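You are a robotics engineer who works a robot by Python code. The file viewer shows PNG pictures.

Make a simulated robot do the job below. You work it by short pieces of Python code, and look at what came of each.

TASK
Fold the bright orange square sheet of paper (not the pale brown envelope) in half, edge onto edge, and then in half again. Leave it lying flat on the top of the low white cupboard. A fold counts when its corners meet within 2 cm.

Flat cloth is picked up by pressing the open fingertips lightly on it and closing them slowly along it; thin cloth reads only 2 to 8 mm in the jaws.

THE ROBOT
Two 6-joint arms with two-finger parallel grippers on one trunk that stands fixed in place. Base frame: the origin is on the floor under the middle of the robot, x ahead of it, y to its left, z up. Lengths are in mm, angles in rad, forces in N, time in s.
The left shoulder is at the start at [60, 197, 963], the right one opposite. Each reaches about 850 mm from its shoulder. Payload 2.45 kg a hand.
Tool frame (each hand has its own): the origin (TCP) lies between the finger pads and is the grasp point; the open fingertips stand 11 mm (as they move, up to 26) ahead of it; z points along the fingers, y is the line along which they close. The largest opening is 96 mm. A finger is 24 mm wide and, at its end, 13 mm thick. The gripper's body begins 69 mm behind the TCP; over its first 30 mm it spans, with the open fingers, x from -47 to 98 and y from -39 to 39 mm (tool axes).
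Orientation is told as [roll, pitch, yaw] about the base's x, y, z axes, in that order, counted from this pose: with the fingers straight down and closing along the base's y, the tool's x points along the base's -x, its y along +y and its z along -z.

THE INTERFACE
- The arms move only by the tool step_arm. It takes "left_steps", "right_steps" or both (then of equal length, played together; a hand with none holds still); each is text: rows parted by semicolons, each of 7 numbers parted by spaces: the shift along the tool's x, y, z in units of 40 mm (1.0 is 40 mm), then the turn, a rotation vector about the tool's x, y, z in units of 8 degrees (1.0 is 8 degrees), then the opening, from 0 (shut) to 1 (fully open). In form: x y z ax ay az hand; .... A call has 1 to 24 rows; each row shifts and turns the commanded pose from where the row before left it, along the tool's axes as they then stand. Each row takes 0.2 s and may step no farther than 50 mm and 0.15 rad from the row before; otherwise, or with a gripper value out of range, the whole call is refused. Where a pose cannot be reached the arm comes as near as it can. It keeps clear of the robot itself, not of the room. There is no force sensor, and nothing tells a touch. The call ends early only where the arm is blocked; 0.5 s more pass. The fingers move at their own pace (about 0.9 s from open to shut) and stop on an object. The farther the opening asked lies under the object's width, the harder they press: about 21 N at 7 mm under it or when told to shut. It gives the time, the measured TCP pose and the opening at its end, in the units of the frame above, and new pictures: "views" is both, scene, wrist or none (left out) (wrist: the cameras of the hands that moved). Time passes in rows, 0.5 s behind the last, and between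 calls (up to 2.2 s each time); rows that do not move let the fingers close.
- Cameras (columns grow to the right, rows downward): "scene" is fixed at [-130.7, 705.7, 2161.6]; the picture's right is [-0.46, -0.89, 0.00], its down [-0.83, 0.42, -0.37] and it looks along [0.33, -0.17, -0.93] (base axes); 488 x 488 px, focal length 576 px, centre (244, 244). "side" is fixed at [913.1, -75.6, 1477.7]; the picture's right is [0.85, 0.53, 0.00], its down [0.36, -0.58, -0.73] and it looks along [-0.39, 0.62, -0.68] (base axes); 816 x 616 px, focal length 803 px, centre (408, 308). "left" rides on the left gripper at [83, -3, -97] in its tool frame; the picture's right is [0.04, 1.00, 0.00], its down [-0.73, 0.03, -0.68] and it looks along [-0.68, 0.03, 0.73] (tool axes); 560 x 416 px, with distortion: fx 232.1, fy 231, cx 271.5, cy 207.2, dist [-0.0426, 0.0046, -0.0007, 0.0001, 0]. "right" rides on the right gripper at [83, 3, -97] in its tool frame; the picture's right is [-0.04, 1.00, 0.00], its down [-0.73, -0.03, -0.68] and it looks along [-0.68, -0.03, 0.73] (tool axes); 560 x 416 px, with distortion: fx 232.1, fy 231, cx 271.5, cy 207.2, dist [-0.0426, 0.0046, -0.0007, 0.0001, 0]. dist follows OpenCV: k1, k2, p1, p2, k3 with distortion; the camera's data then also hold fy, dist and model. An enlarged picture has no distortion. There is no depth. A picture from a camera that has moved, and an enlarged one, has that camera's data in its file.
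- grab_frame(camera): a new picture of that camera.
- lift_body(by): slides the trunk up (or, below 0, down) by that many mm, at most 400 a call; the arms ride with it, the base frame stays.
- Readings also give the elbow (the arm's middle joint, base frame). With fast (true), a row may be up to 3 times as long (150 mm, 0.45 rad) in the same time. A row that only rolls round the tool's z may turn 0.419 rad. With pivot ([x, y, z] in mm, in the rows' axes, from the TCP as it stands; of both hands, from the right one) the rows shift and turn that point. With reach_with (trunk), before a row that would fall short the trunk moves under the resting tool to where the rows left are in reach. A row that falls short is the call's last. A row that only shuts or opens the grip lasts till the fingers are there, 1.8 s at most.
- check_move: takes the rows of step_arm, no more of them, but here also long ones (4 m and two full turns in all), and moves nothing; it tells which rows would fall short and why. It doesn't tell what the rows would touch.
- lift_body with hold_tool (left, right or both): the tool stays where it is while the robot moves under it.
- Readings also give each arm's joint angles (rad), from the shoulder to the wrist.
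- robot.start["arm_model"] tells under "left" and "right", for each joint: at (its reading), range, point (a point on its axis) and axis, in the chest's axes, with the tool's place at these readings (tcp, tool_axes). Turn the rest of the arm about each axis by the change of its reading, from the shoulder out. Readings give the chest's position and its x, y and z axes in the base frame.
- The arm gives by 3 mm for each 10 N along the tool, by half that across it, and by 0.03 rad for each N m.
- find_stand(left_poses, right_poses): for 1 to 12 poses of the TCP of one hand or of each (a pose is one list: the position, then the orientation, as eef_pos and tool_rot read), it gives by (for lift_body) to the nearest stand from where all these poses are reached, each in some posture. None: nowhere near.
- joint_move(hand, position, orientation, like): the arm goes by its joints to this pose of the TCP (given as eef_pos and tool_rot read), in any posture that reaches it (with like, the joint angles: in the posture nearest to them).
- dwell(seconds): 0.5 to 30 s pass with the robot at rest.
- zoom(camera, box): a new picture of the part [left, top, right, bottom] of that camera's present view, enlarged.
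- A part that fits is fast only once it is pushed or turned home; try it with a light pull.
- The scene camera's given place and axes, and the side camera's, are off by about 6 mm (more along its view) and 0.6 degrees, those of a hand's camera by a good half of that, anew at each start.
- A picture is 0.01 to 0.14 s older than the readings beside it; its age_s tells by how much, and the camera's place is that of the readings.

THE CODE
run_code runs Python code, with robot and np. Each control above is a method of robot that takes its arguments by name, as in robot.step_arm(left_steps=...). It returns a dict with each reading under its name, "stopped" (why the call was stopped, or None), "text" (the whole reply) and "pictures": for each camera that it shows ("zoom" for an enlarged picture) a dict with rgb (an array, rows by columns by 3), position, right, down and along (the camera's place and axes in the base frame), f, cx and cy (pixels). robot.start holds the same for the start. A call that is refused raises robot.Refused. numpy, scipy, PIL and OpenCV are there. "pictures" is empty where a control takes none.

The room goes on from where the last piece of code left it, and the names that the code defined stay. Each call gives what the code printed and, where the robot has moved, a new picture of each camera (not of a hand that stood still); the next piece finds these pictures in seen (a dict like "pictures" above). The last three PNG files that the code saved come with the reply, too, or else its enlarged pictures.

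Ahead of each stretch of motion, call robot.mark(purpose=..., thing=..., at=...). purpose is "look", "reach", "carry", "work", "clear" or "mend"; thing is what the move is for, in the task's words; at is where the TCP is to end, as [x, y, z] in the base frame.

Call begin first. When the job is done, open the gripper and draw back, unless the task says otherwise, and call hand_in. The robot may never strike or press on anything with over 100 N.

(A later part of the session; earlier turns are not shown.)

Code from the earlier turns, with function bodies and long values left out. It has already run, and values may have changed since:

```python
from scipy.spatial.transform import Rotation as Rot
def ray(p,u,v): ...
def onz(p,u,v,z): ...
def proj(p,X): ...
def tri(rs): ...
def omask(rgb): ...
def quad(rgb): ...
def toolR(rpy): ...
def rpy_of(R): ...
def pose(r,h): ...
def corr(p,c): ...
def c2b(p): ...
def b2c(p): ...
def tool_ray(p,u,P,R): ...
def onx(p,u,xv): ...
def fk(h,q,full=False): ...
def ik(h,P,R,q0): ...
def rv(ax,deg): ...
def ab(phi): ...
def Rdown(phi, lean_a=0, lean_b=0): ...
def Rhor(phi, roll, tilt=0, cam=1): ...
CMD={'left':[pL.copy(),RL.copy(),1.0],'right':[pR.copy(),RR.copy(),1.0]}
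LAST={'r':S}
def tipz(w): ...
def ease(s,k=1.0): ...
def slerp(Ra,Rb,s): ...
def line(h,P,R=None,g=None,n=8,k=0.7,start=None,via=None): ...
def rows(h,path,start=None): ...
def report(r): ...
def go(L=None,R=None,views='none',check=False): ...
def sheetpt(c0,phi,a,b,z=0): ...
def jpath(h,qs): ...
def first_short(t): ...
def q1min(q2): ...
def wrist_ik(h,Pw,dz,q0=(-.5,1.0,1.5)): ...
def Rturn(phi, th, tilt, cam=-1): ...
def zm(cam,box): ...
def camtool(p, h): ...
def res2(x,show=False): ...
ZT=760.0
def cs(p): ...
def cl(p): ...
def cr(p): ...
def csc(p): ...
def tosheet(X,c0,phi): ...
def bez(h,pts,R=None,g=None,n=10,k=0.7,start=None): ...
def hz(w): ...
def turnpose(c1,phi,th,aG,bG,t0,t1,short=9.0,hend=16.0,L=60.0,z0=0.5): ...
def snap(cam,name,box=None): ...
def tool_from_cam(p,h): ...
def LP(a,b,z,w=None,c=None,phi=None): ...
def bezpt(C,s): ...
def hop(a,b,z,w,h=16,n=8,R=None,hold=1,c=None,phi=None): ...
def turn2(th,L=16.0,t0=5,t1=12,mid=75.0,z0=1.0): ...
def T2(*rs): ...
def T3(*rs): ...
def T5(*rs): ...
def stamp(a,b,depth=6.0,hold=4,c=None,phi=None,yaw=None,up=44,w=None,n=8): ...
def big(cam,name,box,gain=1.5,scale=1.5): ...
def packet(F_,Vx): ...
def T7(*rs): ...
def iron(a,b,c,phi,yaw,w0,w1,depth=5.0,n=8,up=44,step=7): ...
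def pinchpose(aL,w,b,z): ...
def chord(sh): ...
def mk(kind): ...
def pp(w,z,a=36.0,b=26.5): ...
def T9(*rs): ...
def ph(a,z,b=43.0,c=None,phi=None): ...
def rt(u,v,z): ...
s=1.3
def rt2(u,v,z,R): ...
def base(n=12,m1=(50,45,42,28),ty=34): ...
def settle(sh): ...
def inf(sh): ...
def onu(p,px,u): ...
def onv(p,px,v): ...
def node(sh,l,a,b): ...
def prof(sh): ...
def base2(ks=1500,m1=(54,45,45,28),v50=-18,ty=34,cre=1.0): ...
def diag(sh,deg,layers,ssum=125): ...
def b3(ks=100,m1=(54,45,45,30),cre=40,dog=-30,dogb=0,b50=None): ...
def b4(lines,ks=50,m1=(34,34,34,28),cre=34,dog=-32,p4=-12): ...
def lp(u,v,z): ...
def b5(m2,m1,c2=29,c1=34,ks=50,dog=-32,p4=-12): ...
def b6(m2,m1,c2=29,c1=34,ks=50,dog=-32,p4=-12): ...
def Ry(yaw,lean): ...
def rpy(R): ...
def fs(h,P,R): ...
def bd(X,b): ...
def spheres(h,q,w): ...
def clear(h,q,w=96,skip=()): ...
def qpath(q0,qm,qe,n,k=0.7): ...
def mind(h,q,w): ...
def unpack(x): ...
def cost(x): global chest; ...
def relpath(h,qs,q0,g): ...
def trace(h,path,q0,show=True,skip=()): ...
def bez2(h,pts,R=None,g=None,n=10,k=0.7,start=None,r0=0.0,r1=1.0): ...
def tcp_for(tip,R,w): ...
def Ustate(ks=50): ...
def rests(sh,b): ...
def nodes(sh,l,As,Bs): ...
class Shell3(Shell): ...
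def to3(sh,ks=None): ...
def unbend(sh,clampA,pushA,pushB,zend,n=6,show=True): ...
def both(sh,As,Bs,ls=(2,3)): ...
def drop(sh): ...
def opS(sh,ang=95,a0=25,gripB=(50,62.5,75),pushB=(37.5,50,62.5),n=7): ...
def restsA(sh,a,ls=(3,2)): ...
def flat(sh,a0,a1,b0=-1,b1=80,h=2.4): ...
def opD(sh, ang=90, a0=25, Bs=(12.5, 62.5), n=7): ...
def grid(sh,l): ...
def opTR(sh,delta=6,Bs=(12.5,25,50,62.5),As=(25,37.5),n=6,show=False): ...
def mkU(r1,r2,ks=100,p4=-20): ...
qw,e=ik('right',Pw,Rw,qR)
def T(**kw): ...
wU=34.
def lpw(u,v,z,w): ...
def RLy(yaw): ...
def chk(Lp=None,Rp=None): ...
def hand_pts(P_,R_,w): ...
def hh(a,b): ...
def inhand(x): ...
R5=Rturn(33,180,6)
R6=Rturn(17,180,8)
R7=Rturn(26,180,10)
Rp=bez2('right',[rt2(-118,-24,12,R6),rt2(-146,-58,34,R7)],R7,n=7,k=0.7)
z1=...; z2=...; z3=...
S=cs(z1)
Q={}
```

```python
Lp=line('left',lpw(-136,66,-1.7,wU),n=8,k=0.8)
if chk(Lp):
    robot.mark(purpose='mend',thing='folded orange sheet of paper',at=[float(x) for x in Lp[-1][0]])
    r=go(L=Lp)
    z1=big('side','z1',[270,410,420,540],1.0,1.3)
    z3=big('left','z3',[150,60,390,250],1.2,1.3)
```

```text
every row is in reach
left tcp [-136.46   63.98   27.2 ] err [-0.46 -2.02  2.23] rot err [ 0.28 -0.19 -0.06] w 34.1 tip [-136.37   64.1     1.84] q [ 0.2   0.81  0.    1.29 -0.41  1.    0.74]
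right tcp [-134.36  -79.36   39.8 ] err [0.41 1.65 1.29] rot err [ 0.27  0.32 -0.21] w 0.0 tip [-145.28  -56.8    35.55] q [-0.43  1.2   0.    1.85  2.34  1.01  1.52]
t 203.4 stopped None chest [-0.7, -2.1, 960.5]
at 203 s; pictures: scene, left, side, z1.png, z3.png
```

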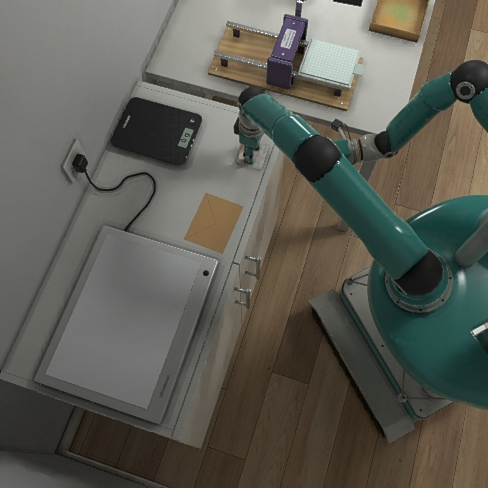

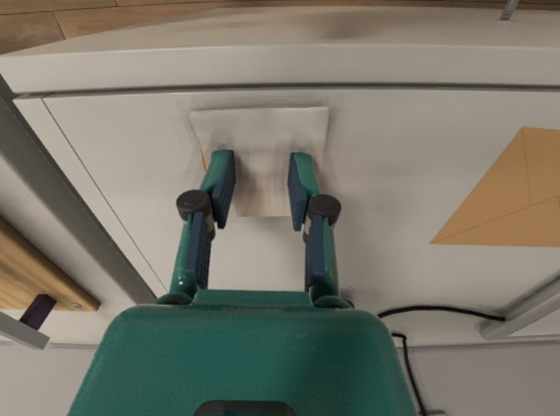

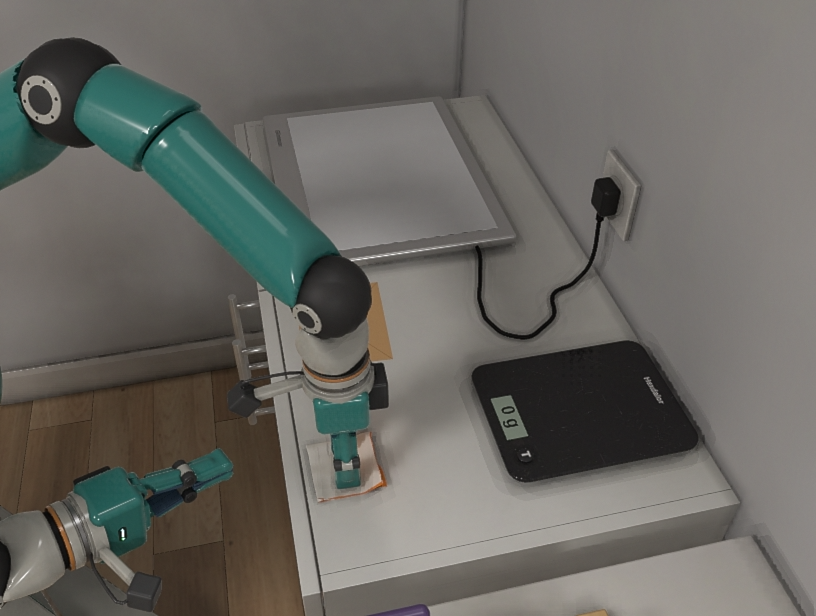

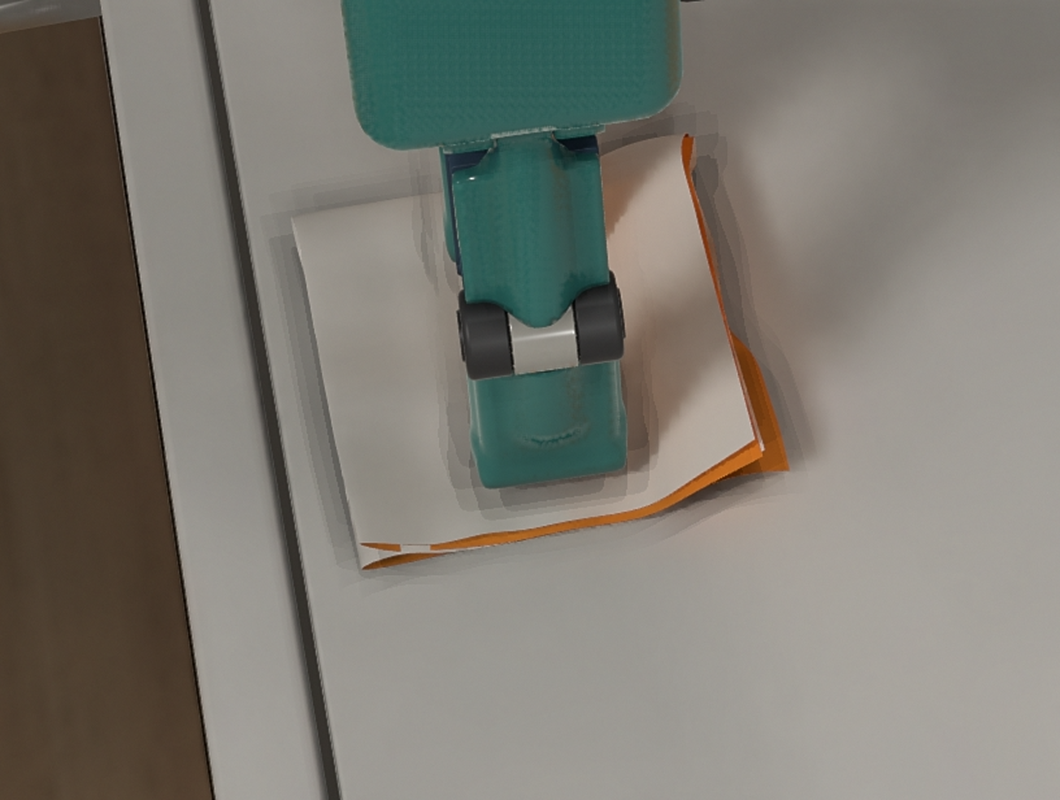

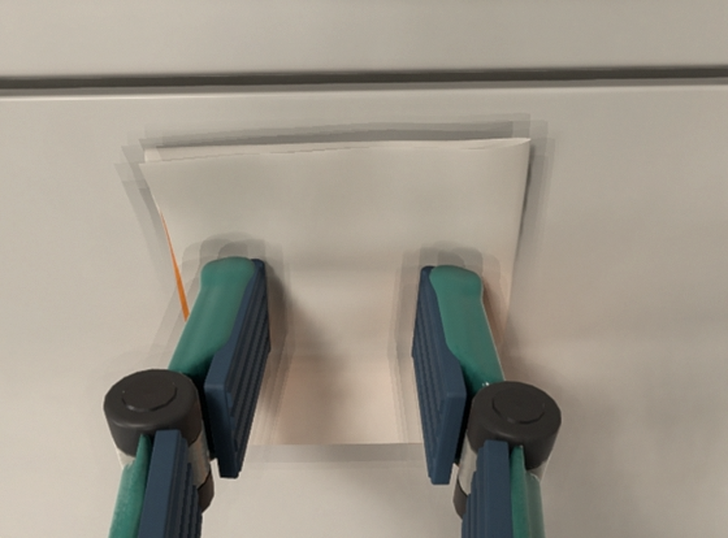

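```python
n=33;Lp=[]
ys=np.r_[0,np.cumsum(np.interp(np.arange(n),[0,2,24,26,27,n],[0.45,1,1,0.4,0,0]))];ys=ys/ys[-1]
for i in range(1,n+1):
    v=np.interp(i,[0,3,6,18,21,23,25,27,29,31,33],[66,74,79,79,76,71,62,48,32,19,14.5]);u=-136-10*i/n
    Lp.append([lpw(u,v,-1.7,wU),RLy(41.6-180.6*ys[i]),wU/96])
print(max(Rot.from_matrix(b_[1]@a_[1].T).magnitude() for a_,b_ in zip(Lp,Lp[1:])))
R8=Rturn(20,180,9)
Rp=[list(CMD['right'])]*24+bez2('right',[rt2(-130,-46,38,R8)],R8,n=9,k=0.7)
print(min(hh(a_,b_) for a_,b_ in zip(Lp,Rp)),[clear('right',q,0,('cupboard',))[0] for q in trace('right',Rp[-3:],qw,show=False)])
if chk(Lp[2::3],Rp[2::3]):
    robot.mark(purpose='mend',thing='folded orange sheet of paper',at=[float(x) for x in Lp[-1][0]])
    r=go(L=Lp,R=Rp)
    z1=big('side','z1',[230,415,380,545],1.0,1.3)
    z3=big('left','z3',[150,90,390,280],1.2,1.3)
    z2=big('right','z2',[220,50,390,210],1.4,1.3)
```

```text
0.12471076673004035
37 [39, 39, 38]
every row is in reach
left tcp [-145.57   15.99   27.9 ] err [0.43 1.49 2.93] rot err [0.46 0.02 0.  ] w 34.1 tip [-145.58   16.19    2.54] q [ 0.17  0.7   0.    1.56 -0.47  0.87 -2.29]
right tcp [-120.97  -68.15   42.1 ] err [0.25 1.98 0.03] rot err [0.1  0.28 0.18] w 0.0 tip [-129.65  -44.58   38.21] q [-0.45  1.2   0.    1.85  2.47  1.03  1.47]
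t 210.8 stopped None chest [-0.7, -2.0, 960.6]
at 211 s; pictures: scene, right, left, side, z1.png, z3.png, z2.png
```

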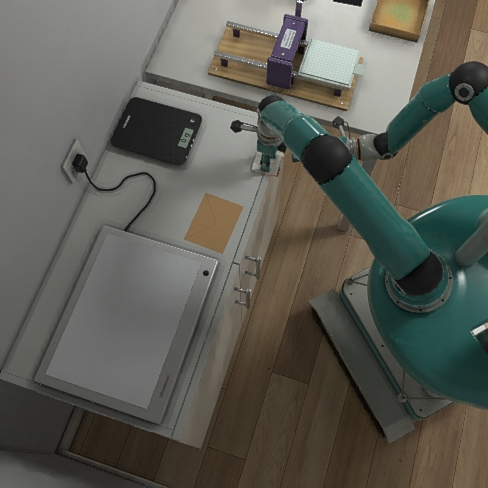

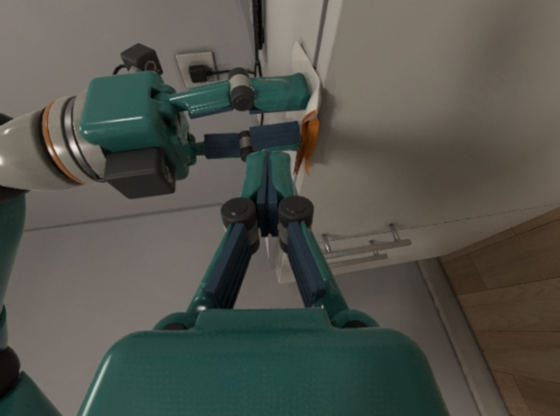

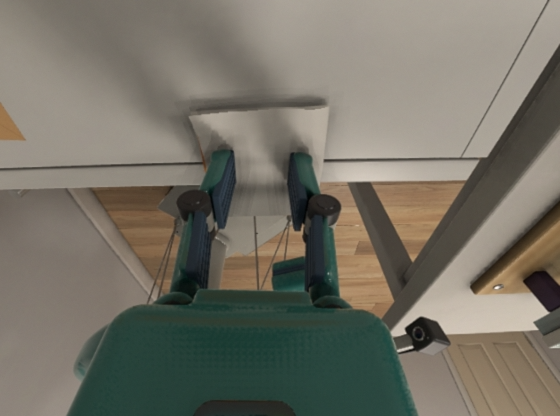

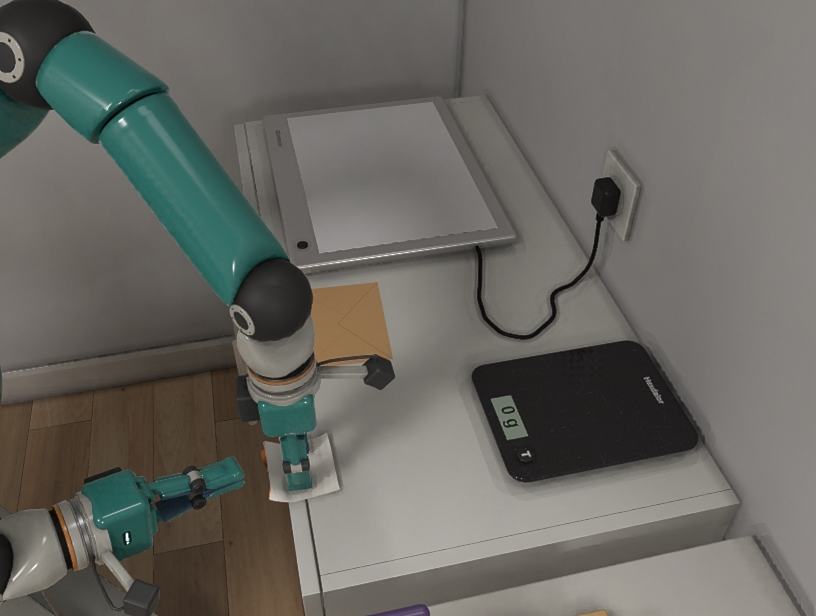

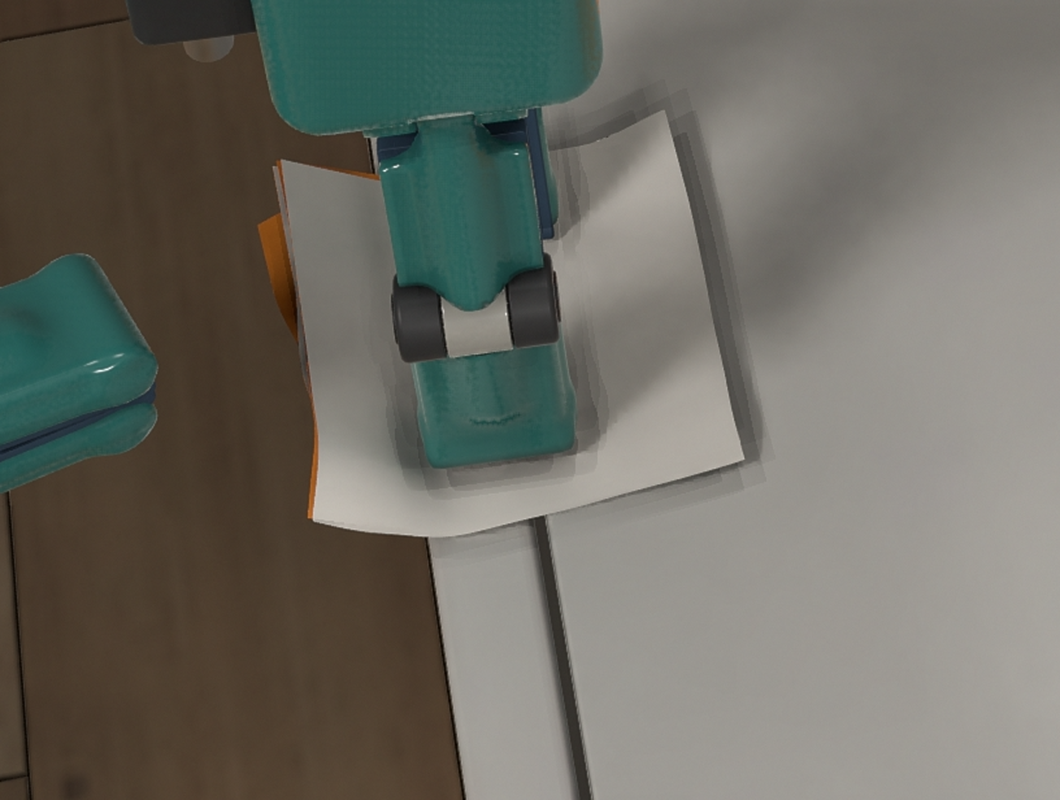

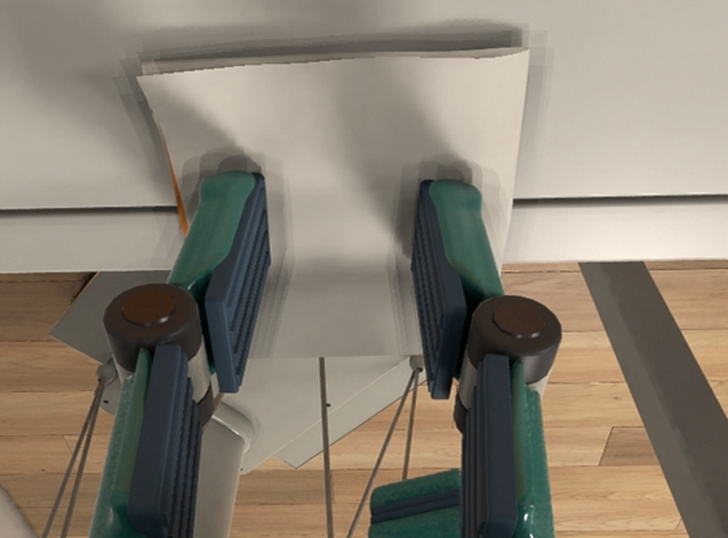

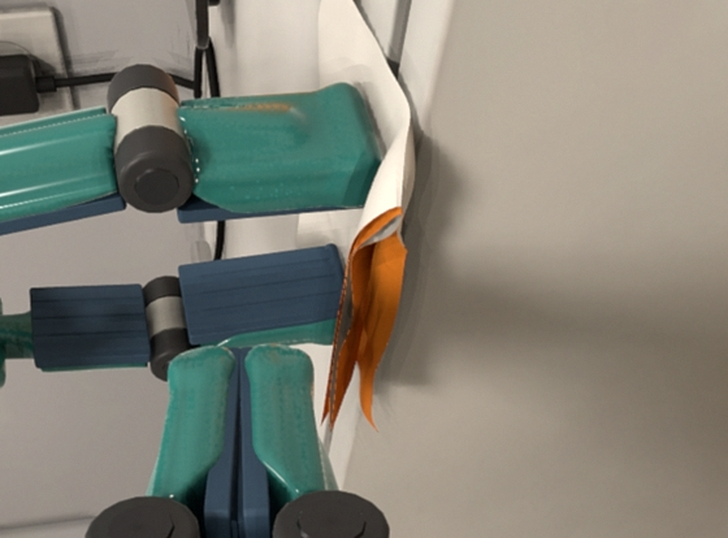

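```python
S=cs(z1);Rr=cr(z2);Lc=cl(z3);Q={}
for k,kw in {'P1':dict(S=(281,160),R=(323,424)),'P3':dict(S=(273,167),R=(331,430)),'P4':dict(S=(258,226),R=(377,431)),'crease':dict(S=(311,520),R=(402,209)),'vertex':dict(S=(744,459),L=(528,49))}.items():
    Q[k],e=T(**kw);print(k,np.round(Q[k],1),e,np.round(np.degrees(np.arctan2(Q[k][2]+0.5,1.5-Q[k][1]))))
print('kink',np.round(b2c(onz(S,440/s,538/s,ZT-1)),1))
```

```text
P1 [-182.1  -16.5   14. ] [0.4 0.4] 39.0
P3 [-182.5  -18.2   12.1] [0.5 0.5] 33.0
P4 [-178.8  -22.6    1.3] [0.7 0.7] 4.0
crease [-112.1  -19.5    6.5] [0.8 0.8] 18.0
vertex [-109.2   54.4    2.2] [0.9 0.9] 177.0
kink [-107.9    1.4   -1. ]
at 211 s; pictures: none, as the robot has not moved
```

```python
R9=Rturn(18,180,9);R10=Rturn(34,180,8)
Rp=bez2('right',[rt2(-125,-14,38,R9),rt2(-124,-10,30,R9),rt2(-124,-10.5,6.5,R9)],R9,n=10,k=0.7)
Rp+=bez2('right',[rt2(-148,-11,5.5,Rturn(26,180,9)),rt2(-174,-11.5,5,R10)],R10,n=10,k=0.6,start=Rp[-1])
Lp=line('left',lpw(-146,13.0,-1.7,wU),n=3);Lp+=[Lp[-1]]*17
print([hh(a_,b_) for a_,b_ in zip(Lp,Rp)]);cl_=[clear('right',q,0,('cupboard',))[0] for q in trace('right',Rp,qw,show=False)];print(cl_)
if min(cl_)>8 and chk(Lp,Rp):
    robot.mark(purpose='mend',thing='folded orange sheet of paper',at=[float(x) for x in Rp[-1][0]])
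    r=go(L=Lp,R=Rp)
    z1=big('side','z1',[230,415,380,545],1.0,1.3)
    z3=big('left','z3',[150,90,390,280],1.2,1.3)
    z2=big('right','z2',[200,0,410,200],1.4,1.3)
```

```text
[32, 25, 17, 11, 6, 5, 6, 5, 6, 8, 7, 7, 8, 10, 14, 17, 15, 12, 11, 10]
[38, 38, 36, 34, 31, 27, 22, 18, 14, 12, 13, 14, 16, 18, 21, 24, 27, 30, 29, 29]
every row is in reach
left tcp [-145.29   13.3    26.1 ] err [0.71 0.3  1.13] rot err [0.46 0.02 0.  ] w 34.1 tip [-145.3    13.5     0.74] q [ 0.16  0.69  0.    1.57 -0.47  0.87 -2.29]
right tcp [-159.34  -30.15    9.4 ] err [0.27 2.69 0.78] rot err [ 0.33  0.01 -0.13] w 0.0 tip [-173.37   -9.23    5.98] q [-0.45  1.38  0.    1.52  2.11  0.96  1.72]
t 215.1 stopped None chest [-0.7, -1.9, 960.5]
at 215 s; pictures: scene, right, side, z1.png, z3.png, z2.png
```

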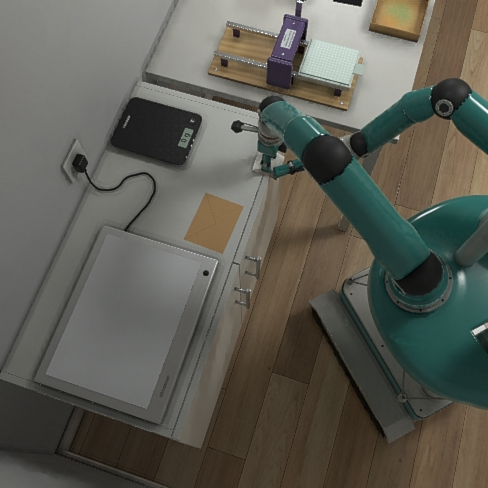

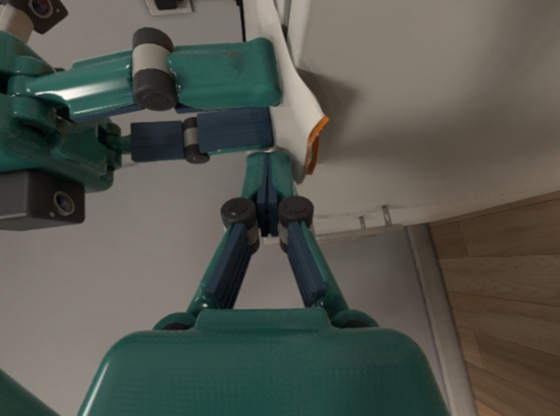

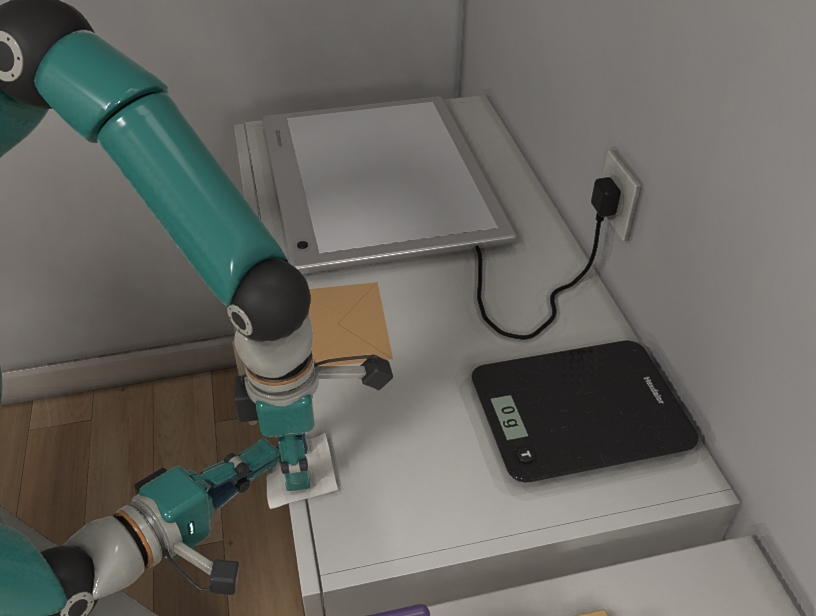

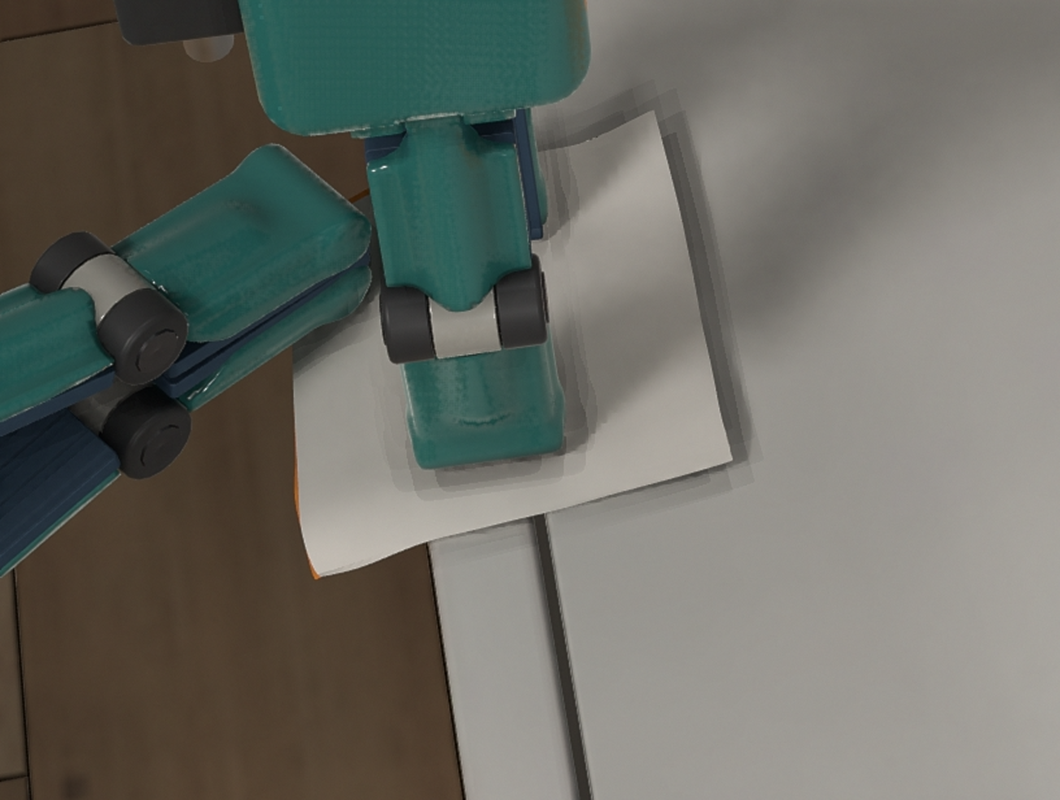

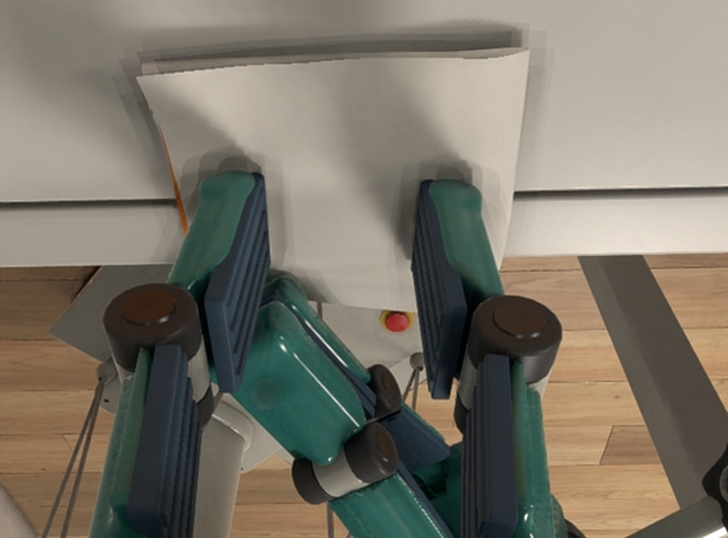

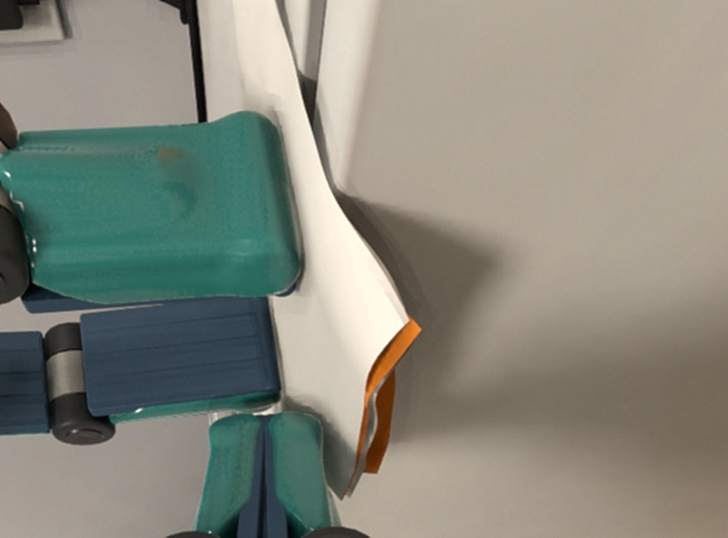

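```python
R7=Rturn(24,180,9)
Rp=bez2('right',[rt2(-168,-26,14,R10),rt2(-142,-60,26,R7)],R7,n=7,k=0.7)
cl_=[clear('right',q,0,('cupboard',))[0] for q in trace('right',Rp,qw,show=False)];print(cl_)
if min(cl_)>8 and chk(None,Rp):
    robot.mark(purpose='clear',thing='folded orange sheet of paper',at=[float(x) for x in Rp[-1][0]])
    r=go(R=Rp)
    z1=big('side','z1',[230,415,380,545],1.0,1.3)
    z3=big('left','z3',[150,90,390,280],1.2,1.3)
    z2=big('right','z2',[220,20,390,180],1.4,1.3)
```

```text
[31, 34, 34, 33, 32, 32, 32]
every row is in reach
left tcp [-145.29   13.3    26.1 ] err [0.71 0.3  1.13] rot err [0.46 0.02 0.  ] w 34.1 tip [-145.3    13.5     0.74] q [ 0.16  0.69  0.    1.57 -0.47  0.87 -2.29]
right tcp [-131.11  -80.5    30.2 ] err [0.44 2.96 0.13] rot err [ 0.25  0.17 -0.21] w 0.0 tip [-141.25  -57.51   26.36] q [-0.43  1.23  0.    1.87  2.39  1.06  1.47]
t 216.9 stopped None chest [-0.7, -1.9, 960.5]
at 217 s; pictures: scene, right, side, z1.png, z3.png, z2.png
```

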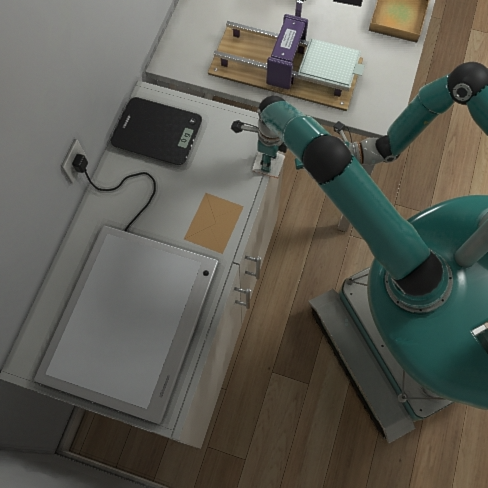

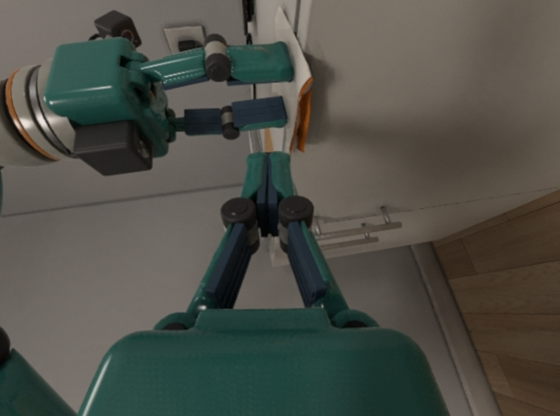

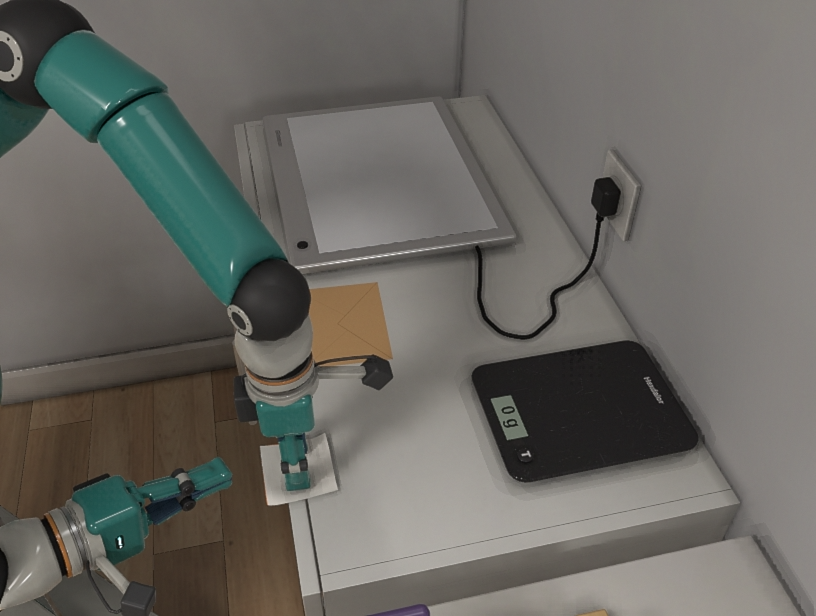

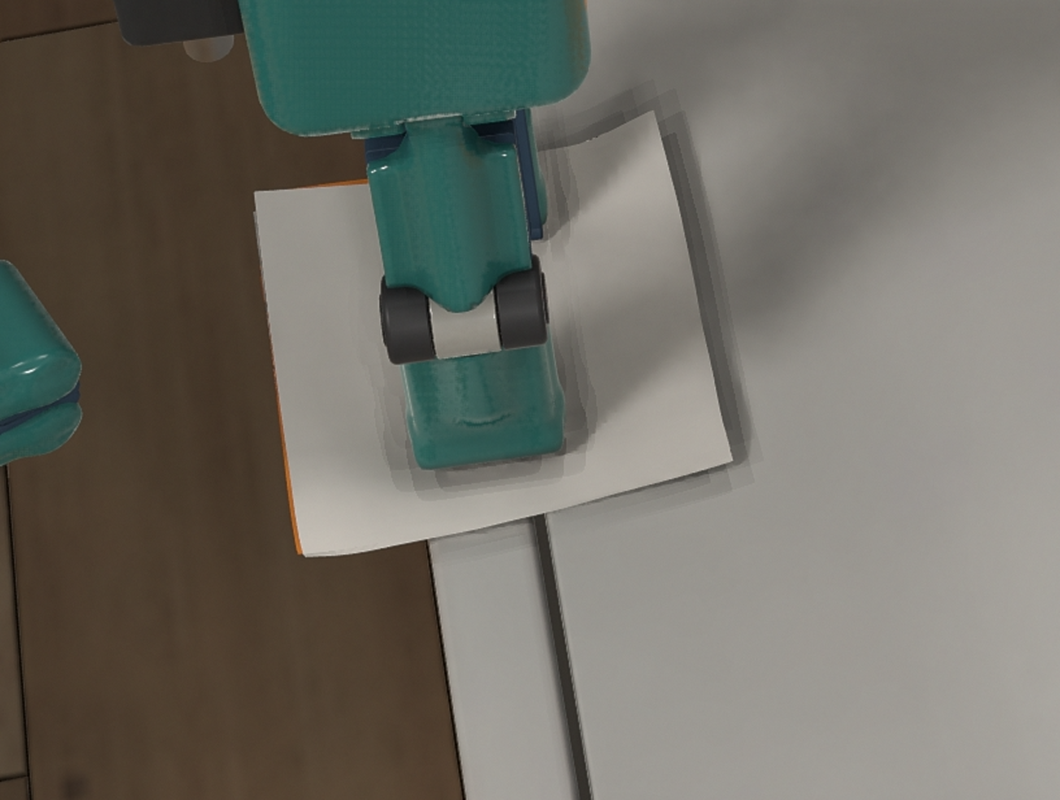

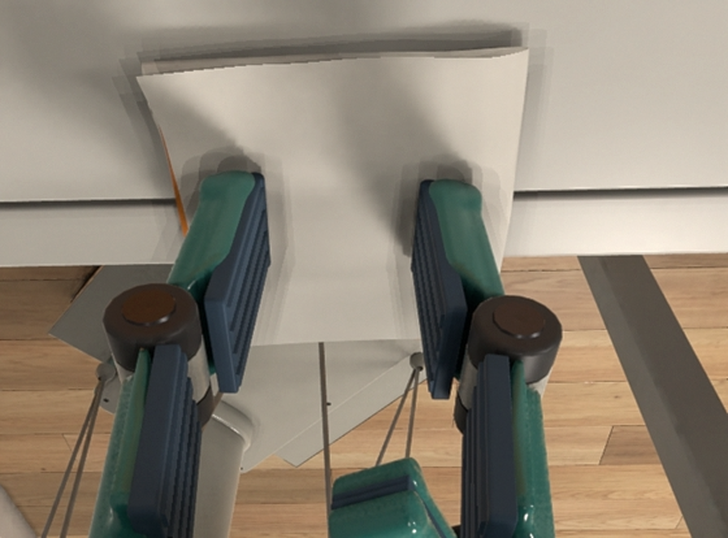

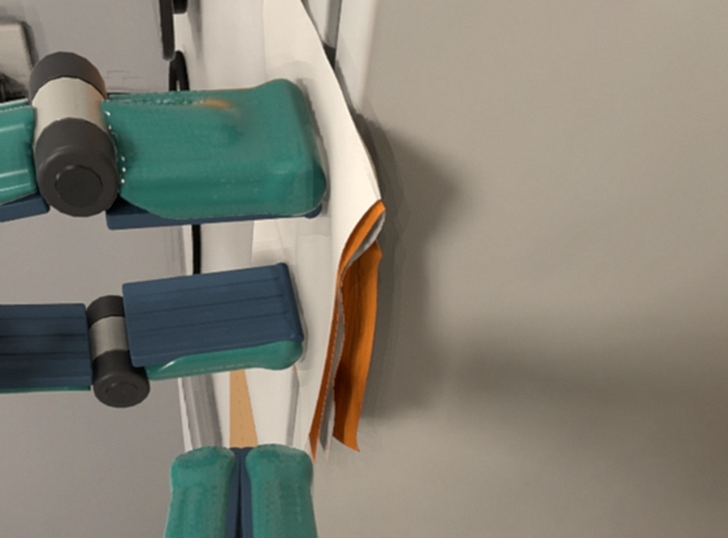

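```python
S=cs(z1);Rr=cr(z2);Lc=cl(z3);Q={};pL,RLm=pose(LAST['r'],'left')
for k,kw in {'P1':dict(S=(255,191),R=(309,455)),'P3':dict(S=(253,211),R=(326,452)),'crease':dict(S=(299,554),R=(383,203)),'vertex':dict(S=(732,461),L=(528,49)),'rear up':dict(S=(654,111),L=(136,76))}.items():
    Q[k],e=T(**kw);print(k,np.round(Q[k],1),e,np.round(np.degrees(np.arctan2(Q[k][2]+0.5,1.5-Q[k][1]))),inhand(Q[k]))
print('P4',np.round(onu(Rr,(359,451),-179),1))
```

```text
P1 [-182.5  -20.8    3.9] [1.5 1.5] 11.0 [-36.8 -34.6   3.9]
P3 [-181.2  -21.6   -0.2] [1.7 1.7] 1.0 [-37.6 -33.2  -0.2]
crease [-110.5  -21.9   -2.4] [0.6 0.6] -5.0 [-32.8  37.3  -2.4]
vertex [-108.6   51.5    3.8] [0. 0.] 175.0 [40.6 33.9  3.8]
rear up [-180.5   50.1    9.7] [0.5 0.5] 168.0 [ 34.  -37.7   9.7]
P4 [-179.   -22.2   -9.2]
at 217 s; pictures: none, as the robot has not moved
```

```python
n=24;Lp=[]
ys=np.r_[0,np.cumsum(np.interp(np.arange(n),[0,4,6,16,18,n],[0,0,1,1,0,0]))];ys=ys/ys[-1]
for i in range(1,n+1):
    v=np.interp(i,[0,1,2,4,6,8,10,14,16,18,20,22,23,24],[13,16,23,43,61,72,76,76,71,60,43,25,19,16]);u=-146+1*i/n
    Lp.append([lpw(u,v,-1.7,wU),RLy(-139+91.5*ys[i]),wU/96])
print(max(Rot.from_matrix(b_[1]@a_[1].T).magnitude() for a_,b_ in zip(Lp,Lp[1:])))
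RP=Rturn(22,180,2);wR=16.
def rtw(u,v,z,R,w): return c2b((u,v,z))-R[:,2]*tipz(w)
Rp=[list(CMD['right'])]*14+bez2('right',[rtw(-136,-50,2,RP,wR)],RP,wR/96,n=10,k=0.7)
cl_=[clear('right',q,wR,('cupboard',)) for q in trace('right',Rp[-3:],qw,show=False)];print(cl_,min(hh(a_,b_) for a_,b_ in zip(Lp,Rp)))
if cl_[-1][0]>10 and chk(Lp,Rp):
    robot.mark(purpose='mend',thing='folded orange sheet of paper',at=[float(x) for x in Lp[-1][0]])
    r=go(L=Lp,R=Rp)
    z1=big('side','z1',[230,415,380,545],1.0,1.3)
    z3=big('left','z3',[150,90,390,280],1.2,1.3)
    z2=big('right','z2',[180,20,350,180],1.4,1.3)
```

```text
0.13308135546456804
[(9, 'table', 'cam'), (8, 'table', 'cam'), (8, 'table', 'cam')] 31
at 217 s; pictures: none, as the robot has not moved
```

```python
Rp=[list(CMD['right'])]*14+bez2('right',[rtw(-150,-48,3,RP,wR)],RP,wR/96,n=10,k=0.7)
cl_=[clear('right',q,wR,('cupboard',)) for q in trace('right',Rp[-3:],qw,show=False)];print(cl_,min(hh(a_,b_) for a_,b_ in zip(Lp,Rp)))
if cl_[-1][0]>15 and chk(Lp,Rp):
    robot.mark(purpose='mend',thing='folded orange sheet of paper',at=[float(x) for x in Lp[-1][0]])
    r=go(L=Lp,R=Rp)
    z1=big('side','z1',[230,415,380,545],1.0,1.3)
    z3=big('left','z3',[150,90,390,280],1.2,1.3)
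    z2=big('right','z2',[180,20,350,180],1.4,1.3)
```

```text
[(21, 'table', 'cam'), (21, 'table', 'cam'), (22, 'table', 'cam')] 27
every row is in reach
left tcp [-144.72   16.55   27.5 ] err [0.28 0.55 2.53] rot err [ 0.4  -0.02  0.06] w 34.2 tip [-144.71   16.73    2.15] q [ 0.17  0.7   0.    1.55 -0.46  0.87 -0.7 ]
right tcp [-140.42  -69.3     4.2 ] err [-0.15  2.79  0.29] rot err [-0.16  0.12  0.07] w 15.6 tip [-150.18  -45.23    3.24] q [-0.42  1.38  0.    1.76  2.42  1.22  1.43]
t 222.3 stopped None chest [-0.7, -1.9, 960.5]
at 222 s; pictures: scene, right, left, side, z1.png, z3.png, z2.png
```

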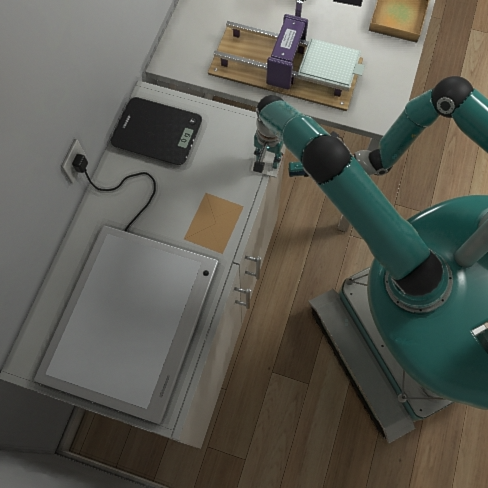

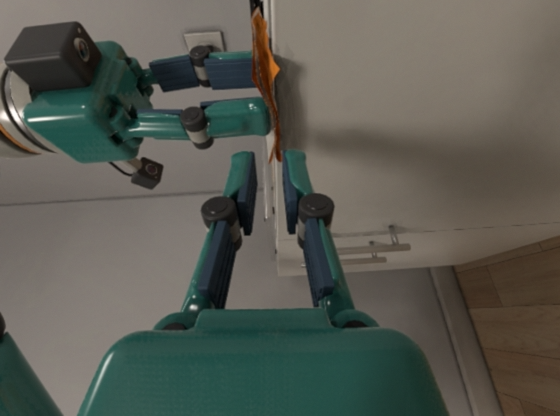

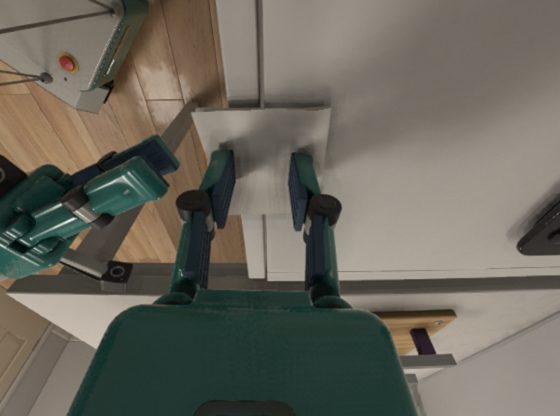

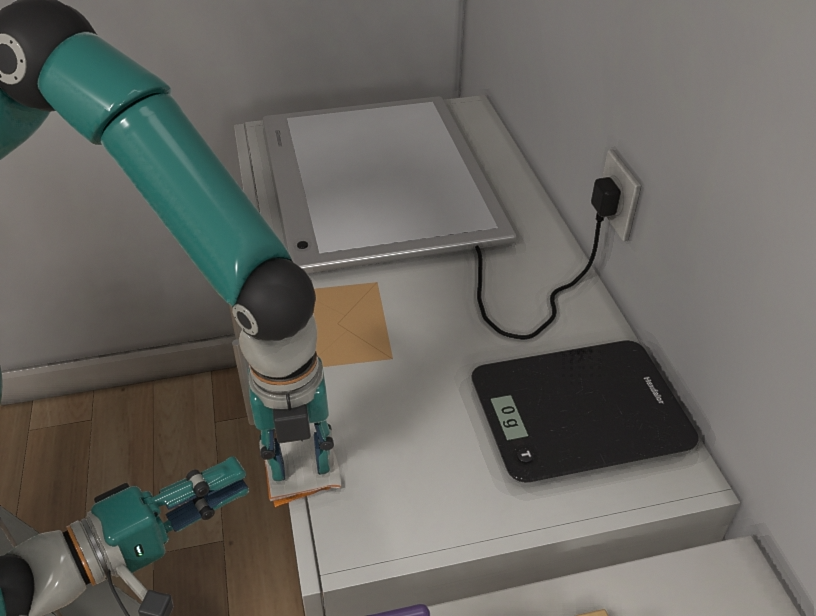

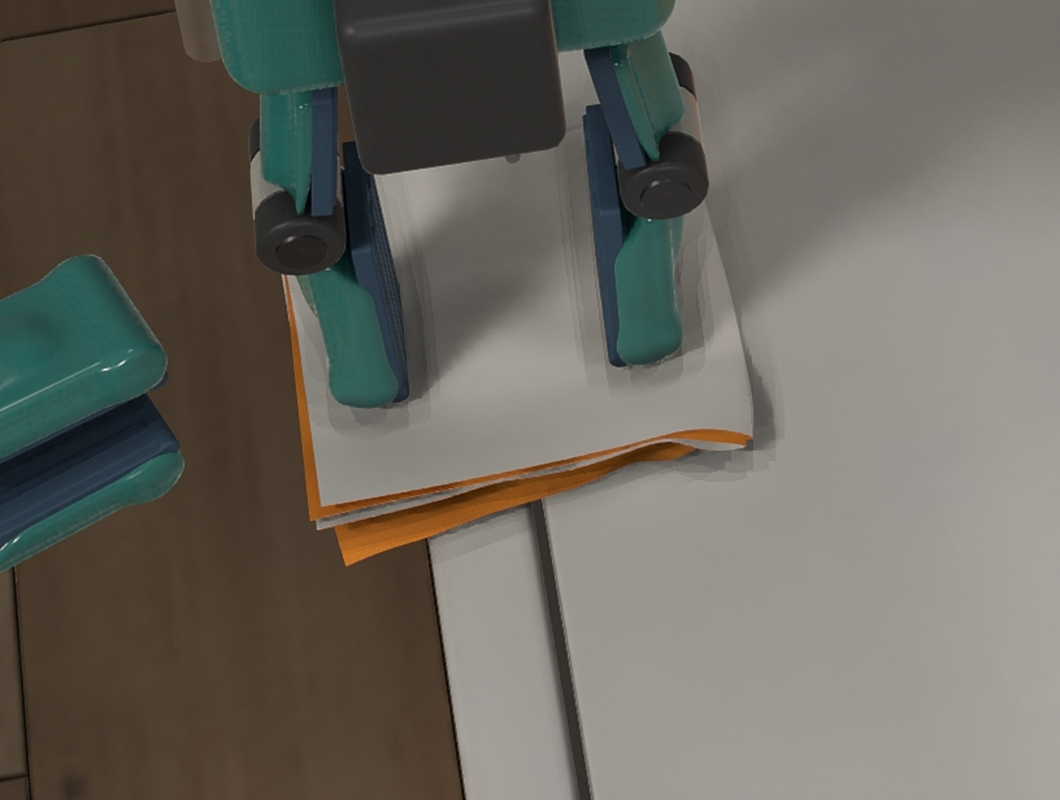

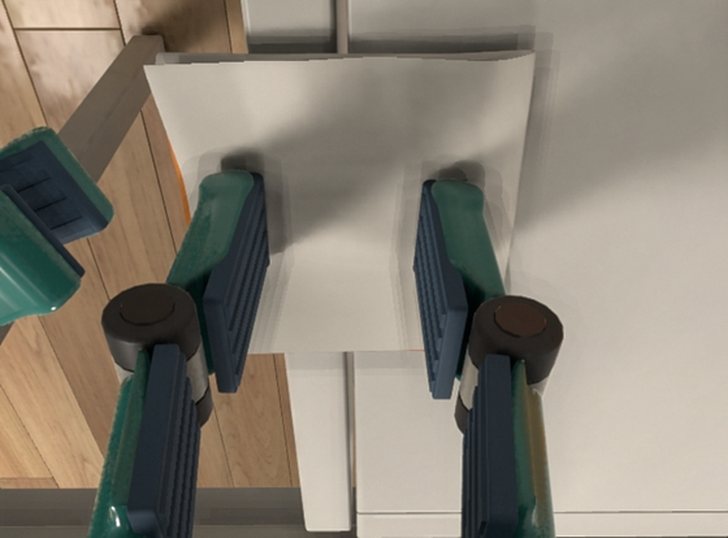

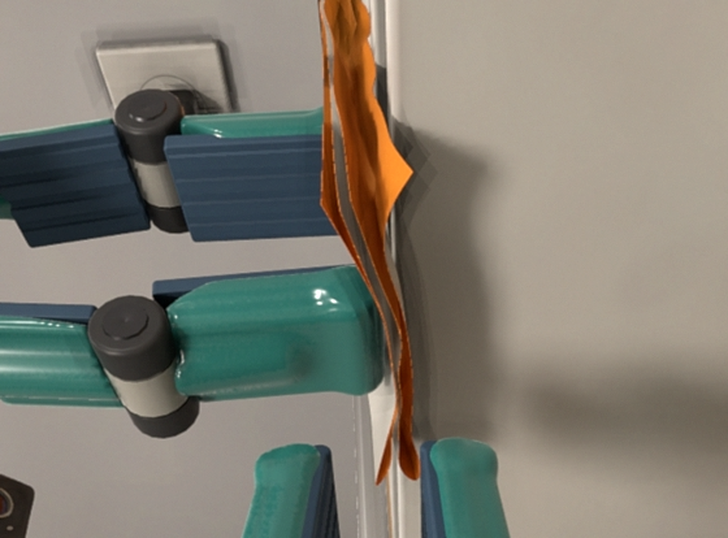

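```python
Lp=[[lpw(-145,16+dv,z,wU),RLy(-47.5),wU/96] for dv,z in [(0,0.5),(0.2,4),(0.8,9),(2,15),(4,22),(6.5,29),(8.5,36),(9,43)]]
wT=28.;n=13
for i in range(1,n+1):
    s_=ease(i/n,0.5);w=wU+(wT-wU)*(i>=3)
    Lp.append([lpw(-145-1*s_,25-3*s_,min(48,43+3*i),w),RLy(-47.5-87.5*s_),w/96])
print(max(Rot.from_matrix(b_[1]@a_[1].T).magnitude() for a_,b_ in zip(Lp,Lp[1:])),min(hh(a_,CMD['right']) for a_ in Lp))
if chk(Lp):
    robot.mark(purpose='mend',thing='folded orange sheet of paper',at=[float(x) for x in Lp[-1][0]])
    r=go(L=Lp)
    z1=big('side','z1',[230,415,380,545],1.0,1.3)
    z3=big('left','z3',[170,50,380,220],1.2,1.3)
    z2=big('right','z2',[150,0,350,190],1.4,1.3)
```

```text
0.1466688271048947 27
every row is in reach
left tcp [-144.56   21.08   74.6 ] err [ 1.44 -0.92 -0.43] rot err [-0.06  0.17 -0.39] w 27.9 tip [-144.64   21.05   48.87] q [ 0.14  0.64  0.    1.49 -0.42  1.   -2.28]
right tcp [-140.28  -69.02    4.  ] err [-0.01  3.07  0.09] rot err [-0.16  0.12  0.07] w 15.6 tip [-150.04  -44.95    3.04] q [-0.42  1.38  0.    1.76  2.42  1.22  1.43]
t 226.9 stopped None chest [-0.2, -1.8, 960.5]
at 227 s; pictures: scene, left, side, z1.png, z3.png, z2.png
```

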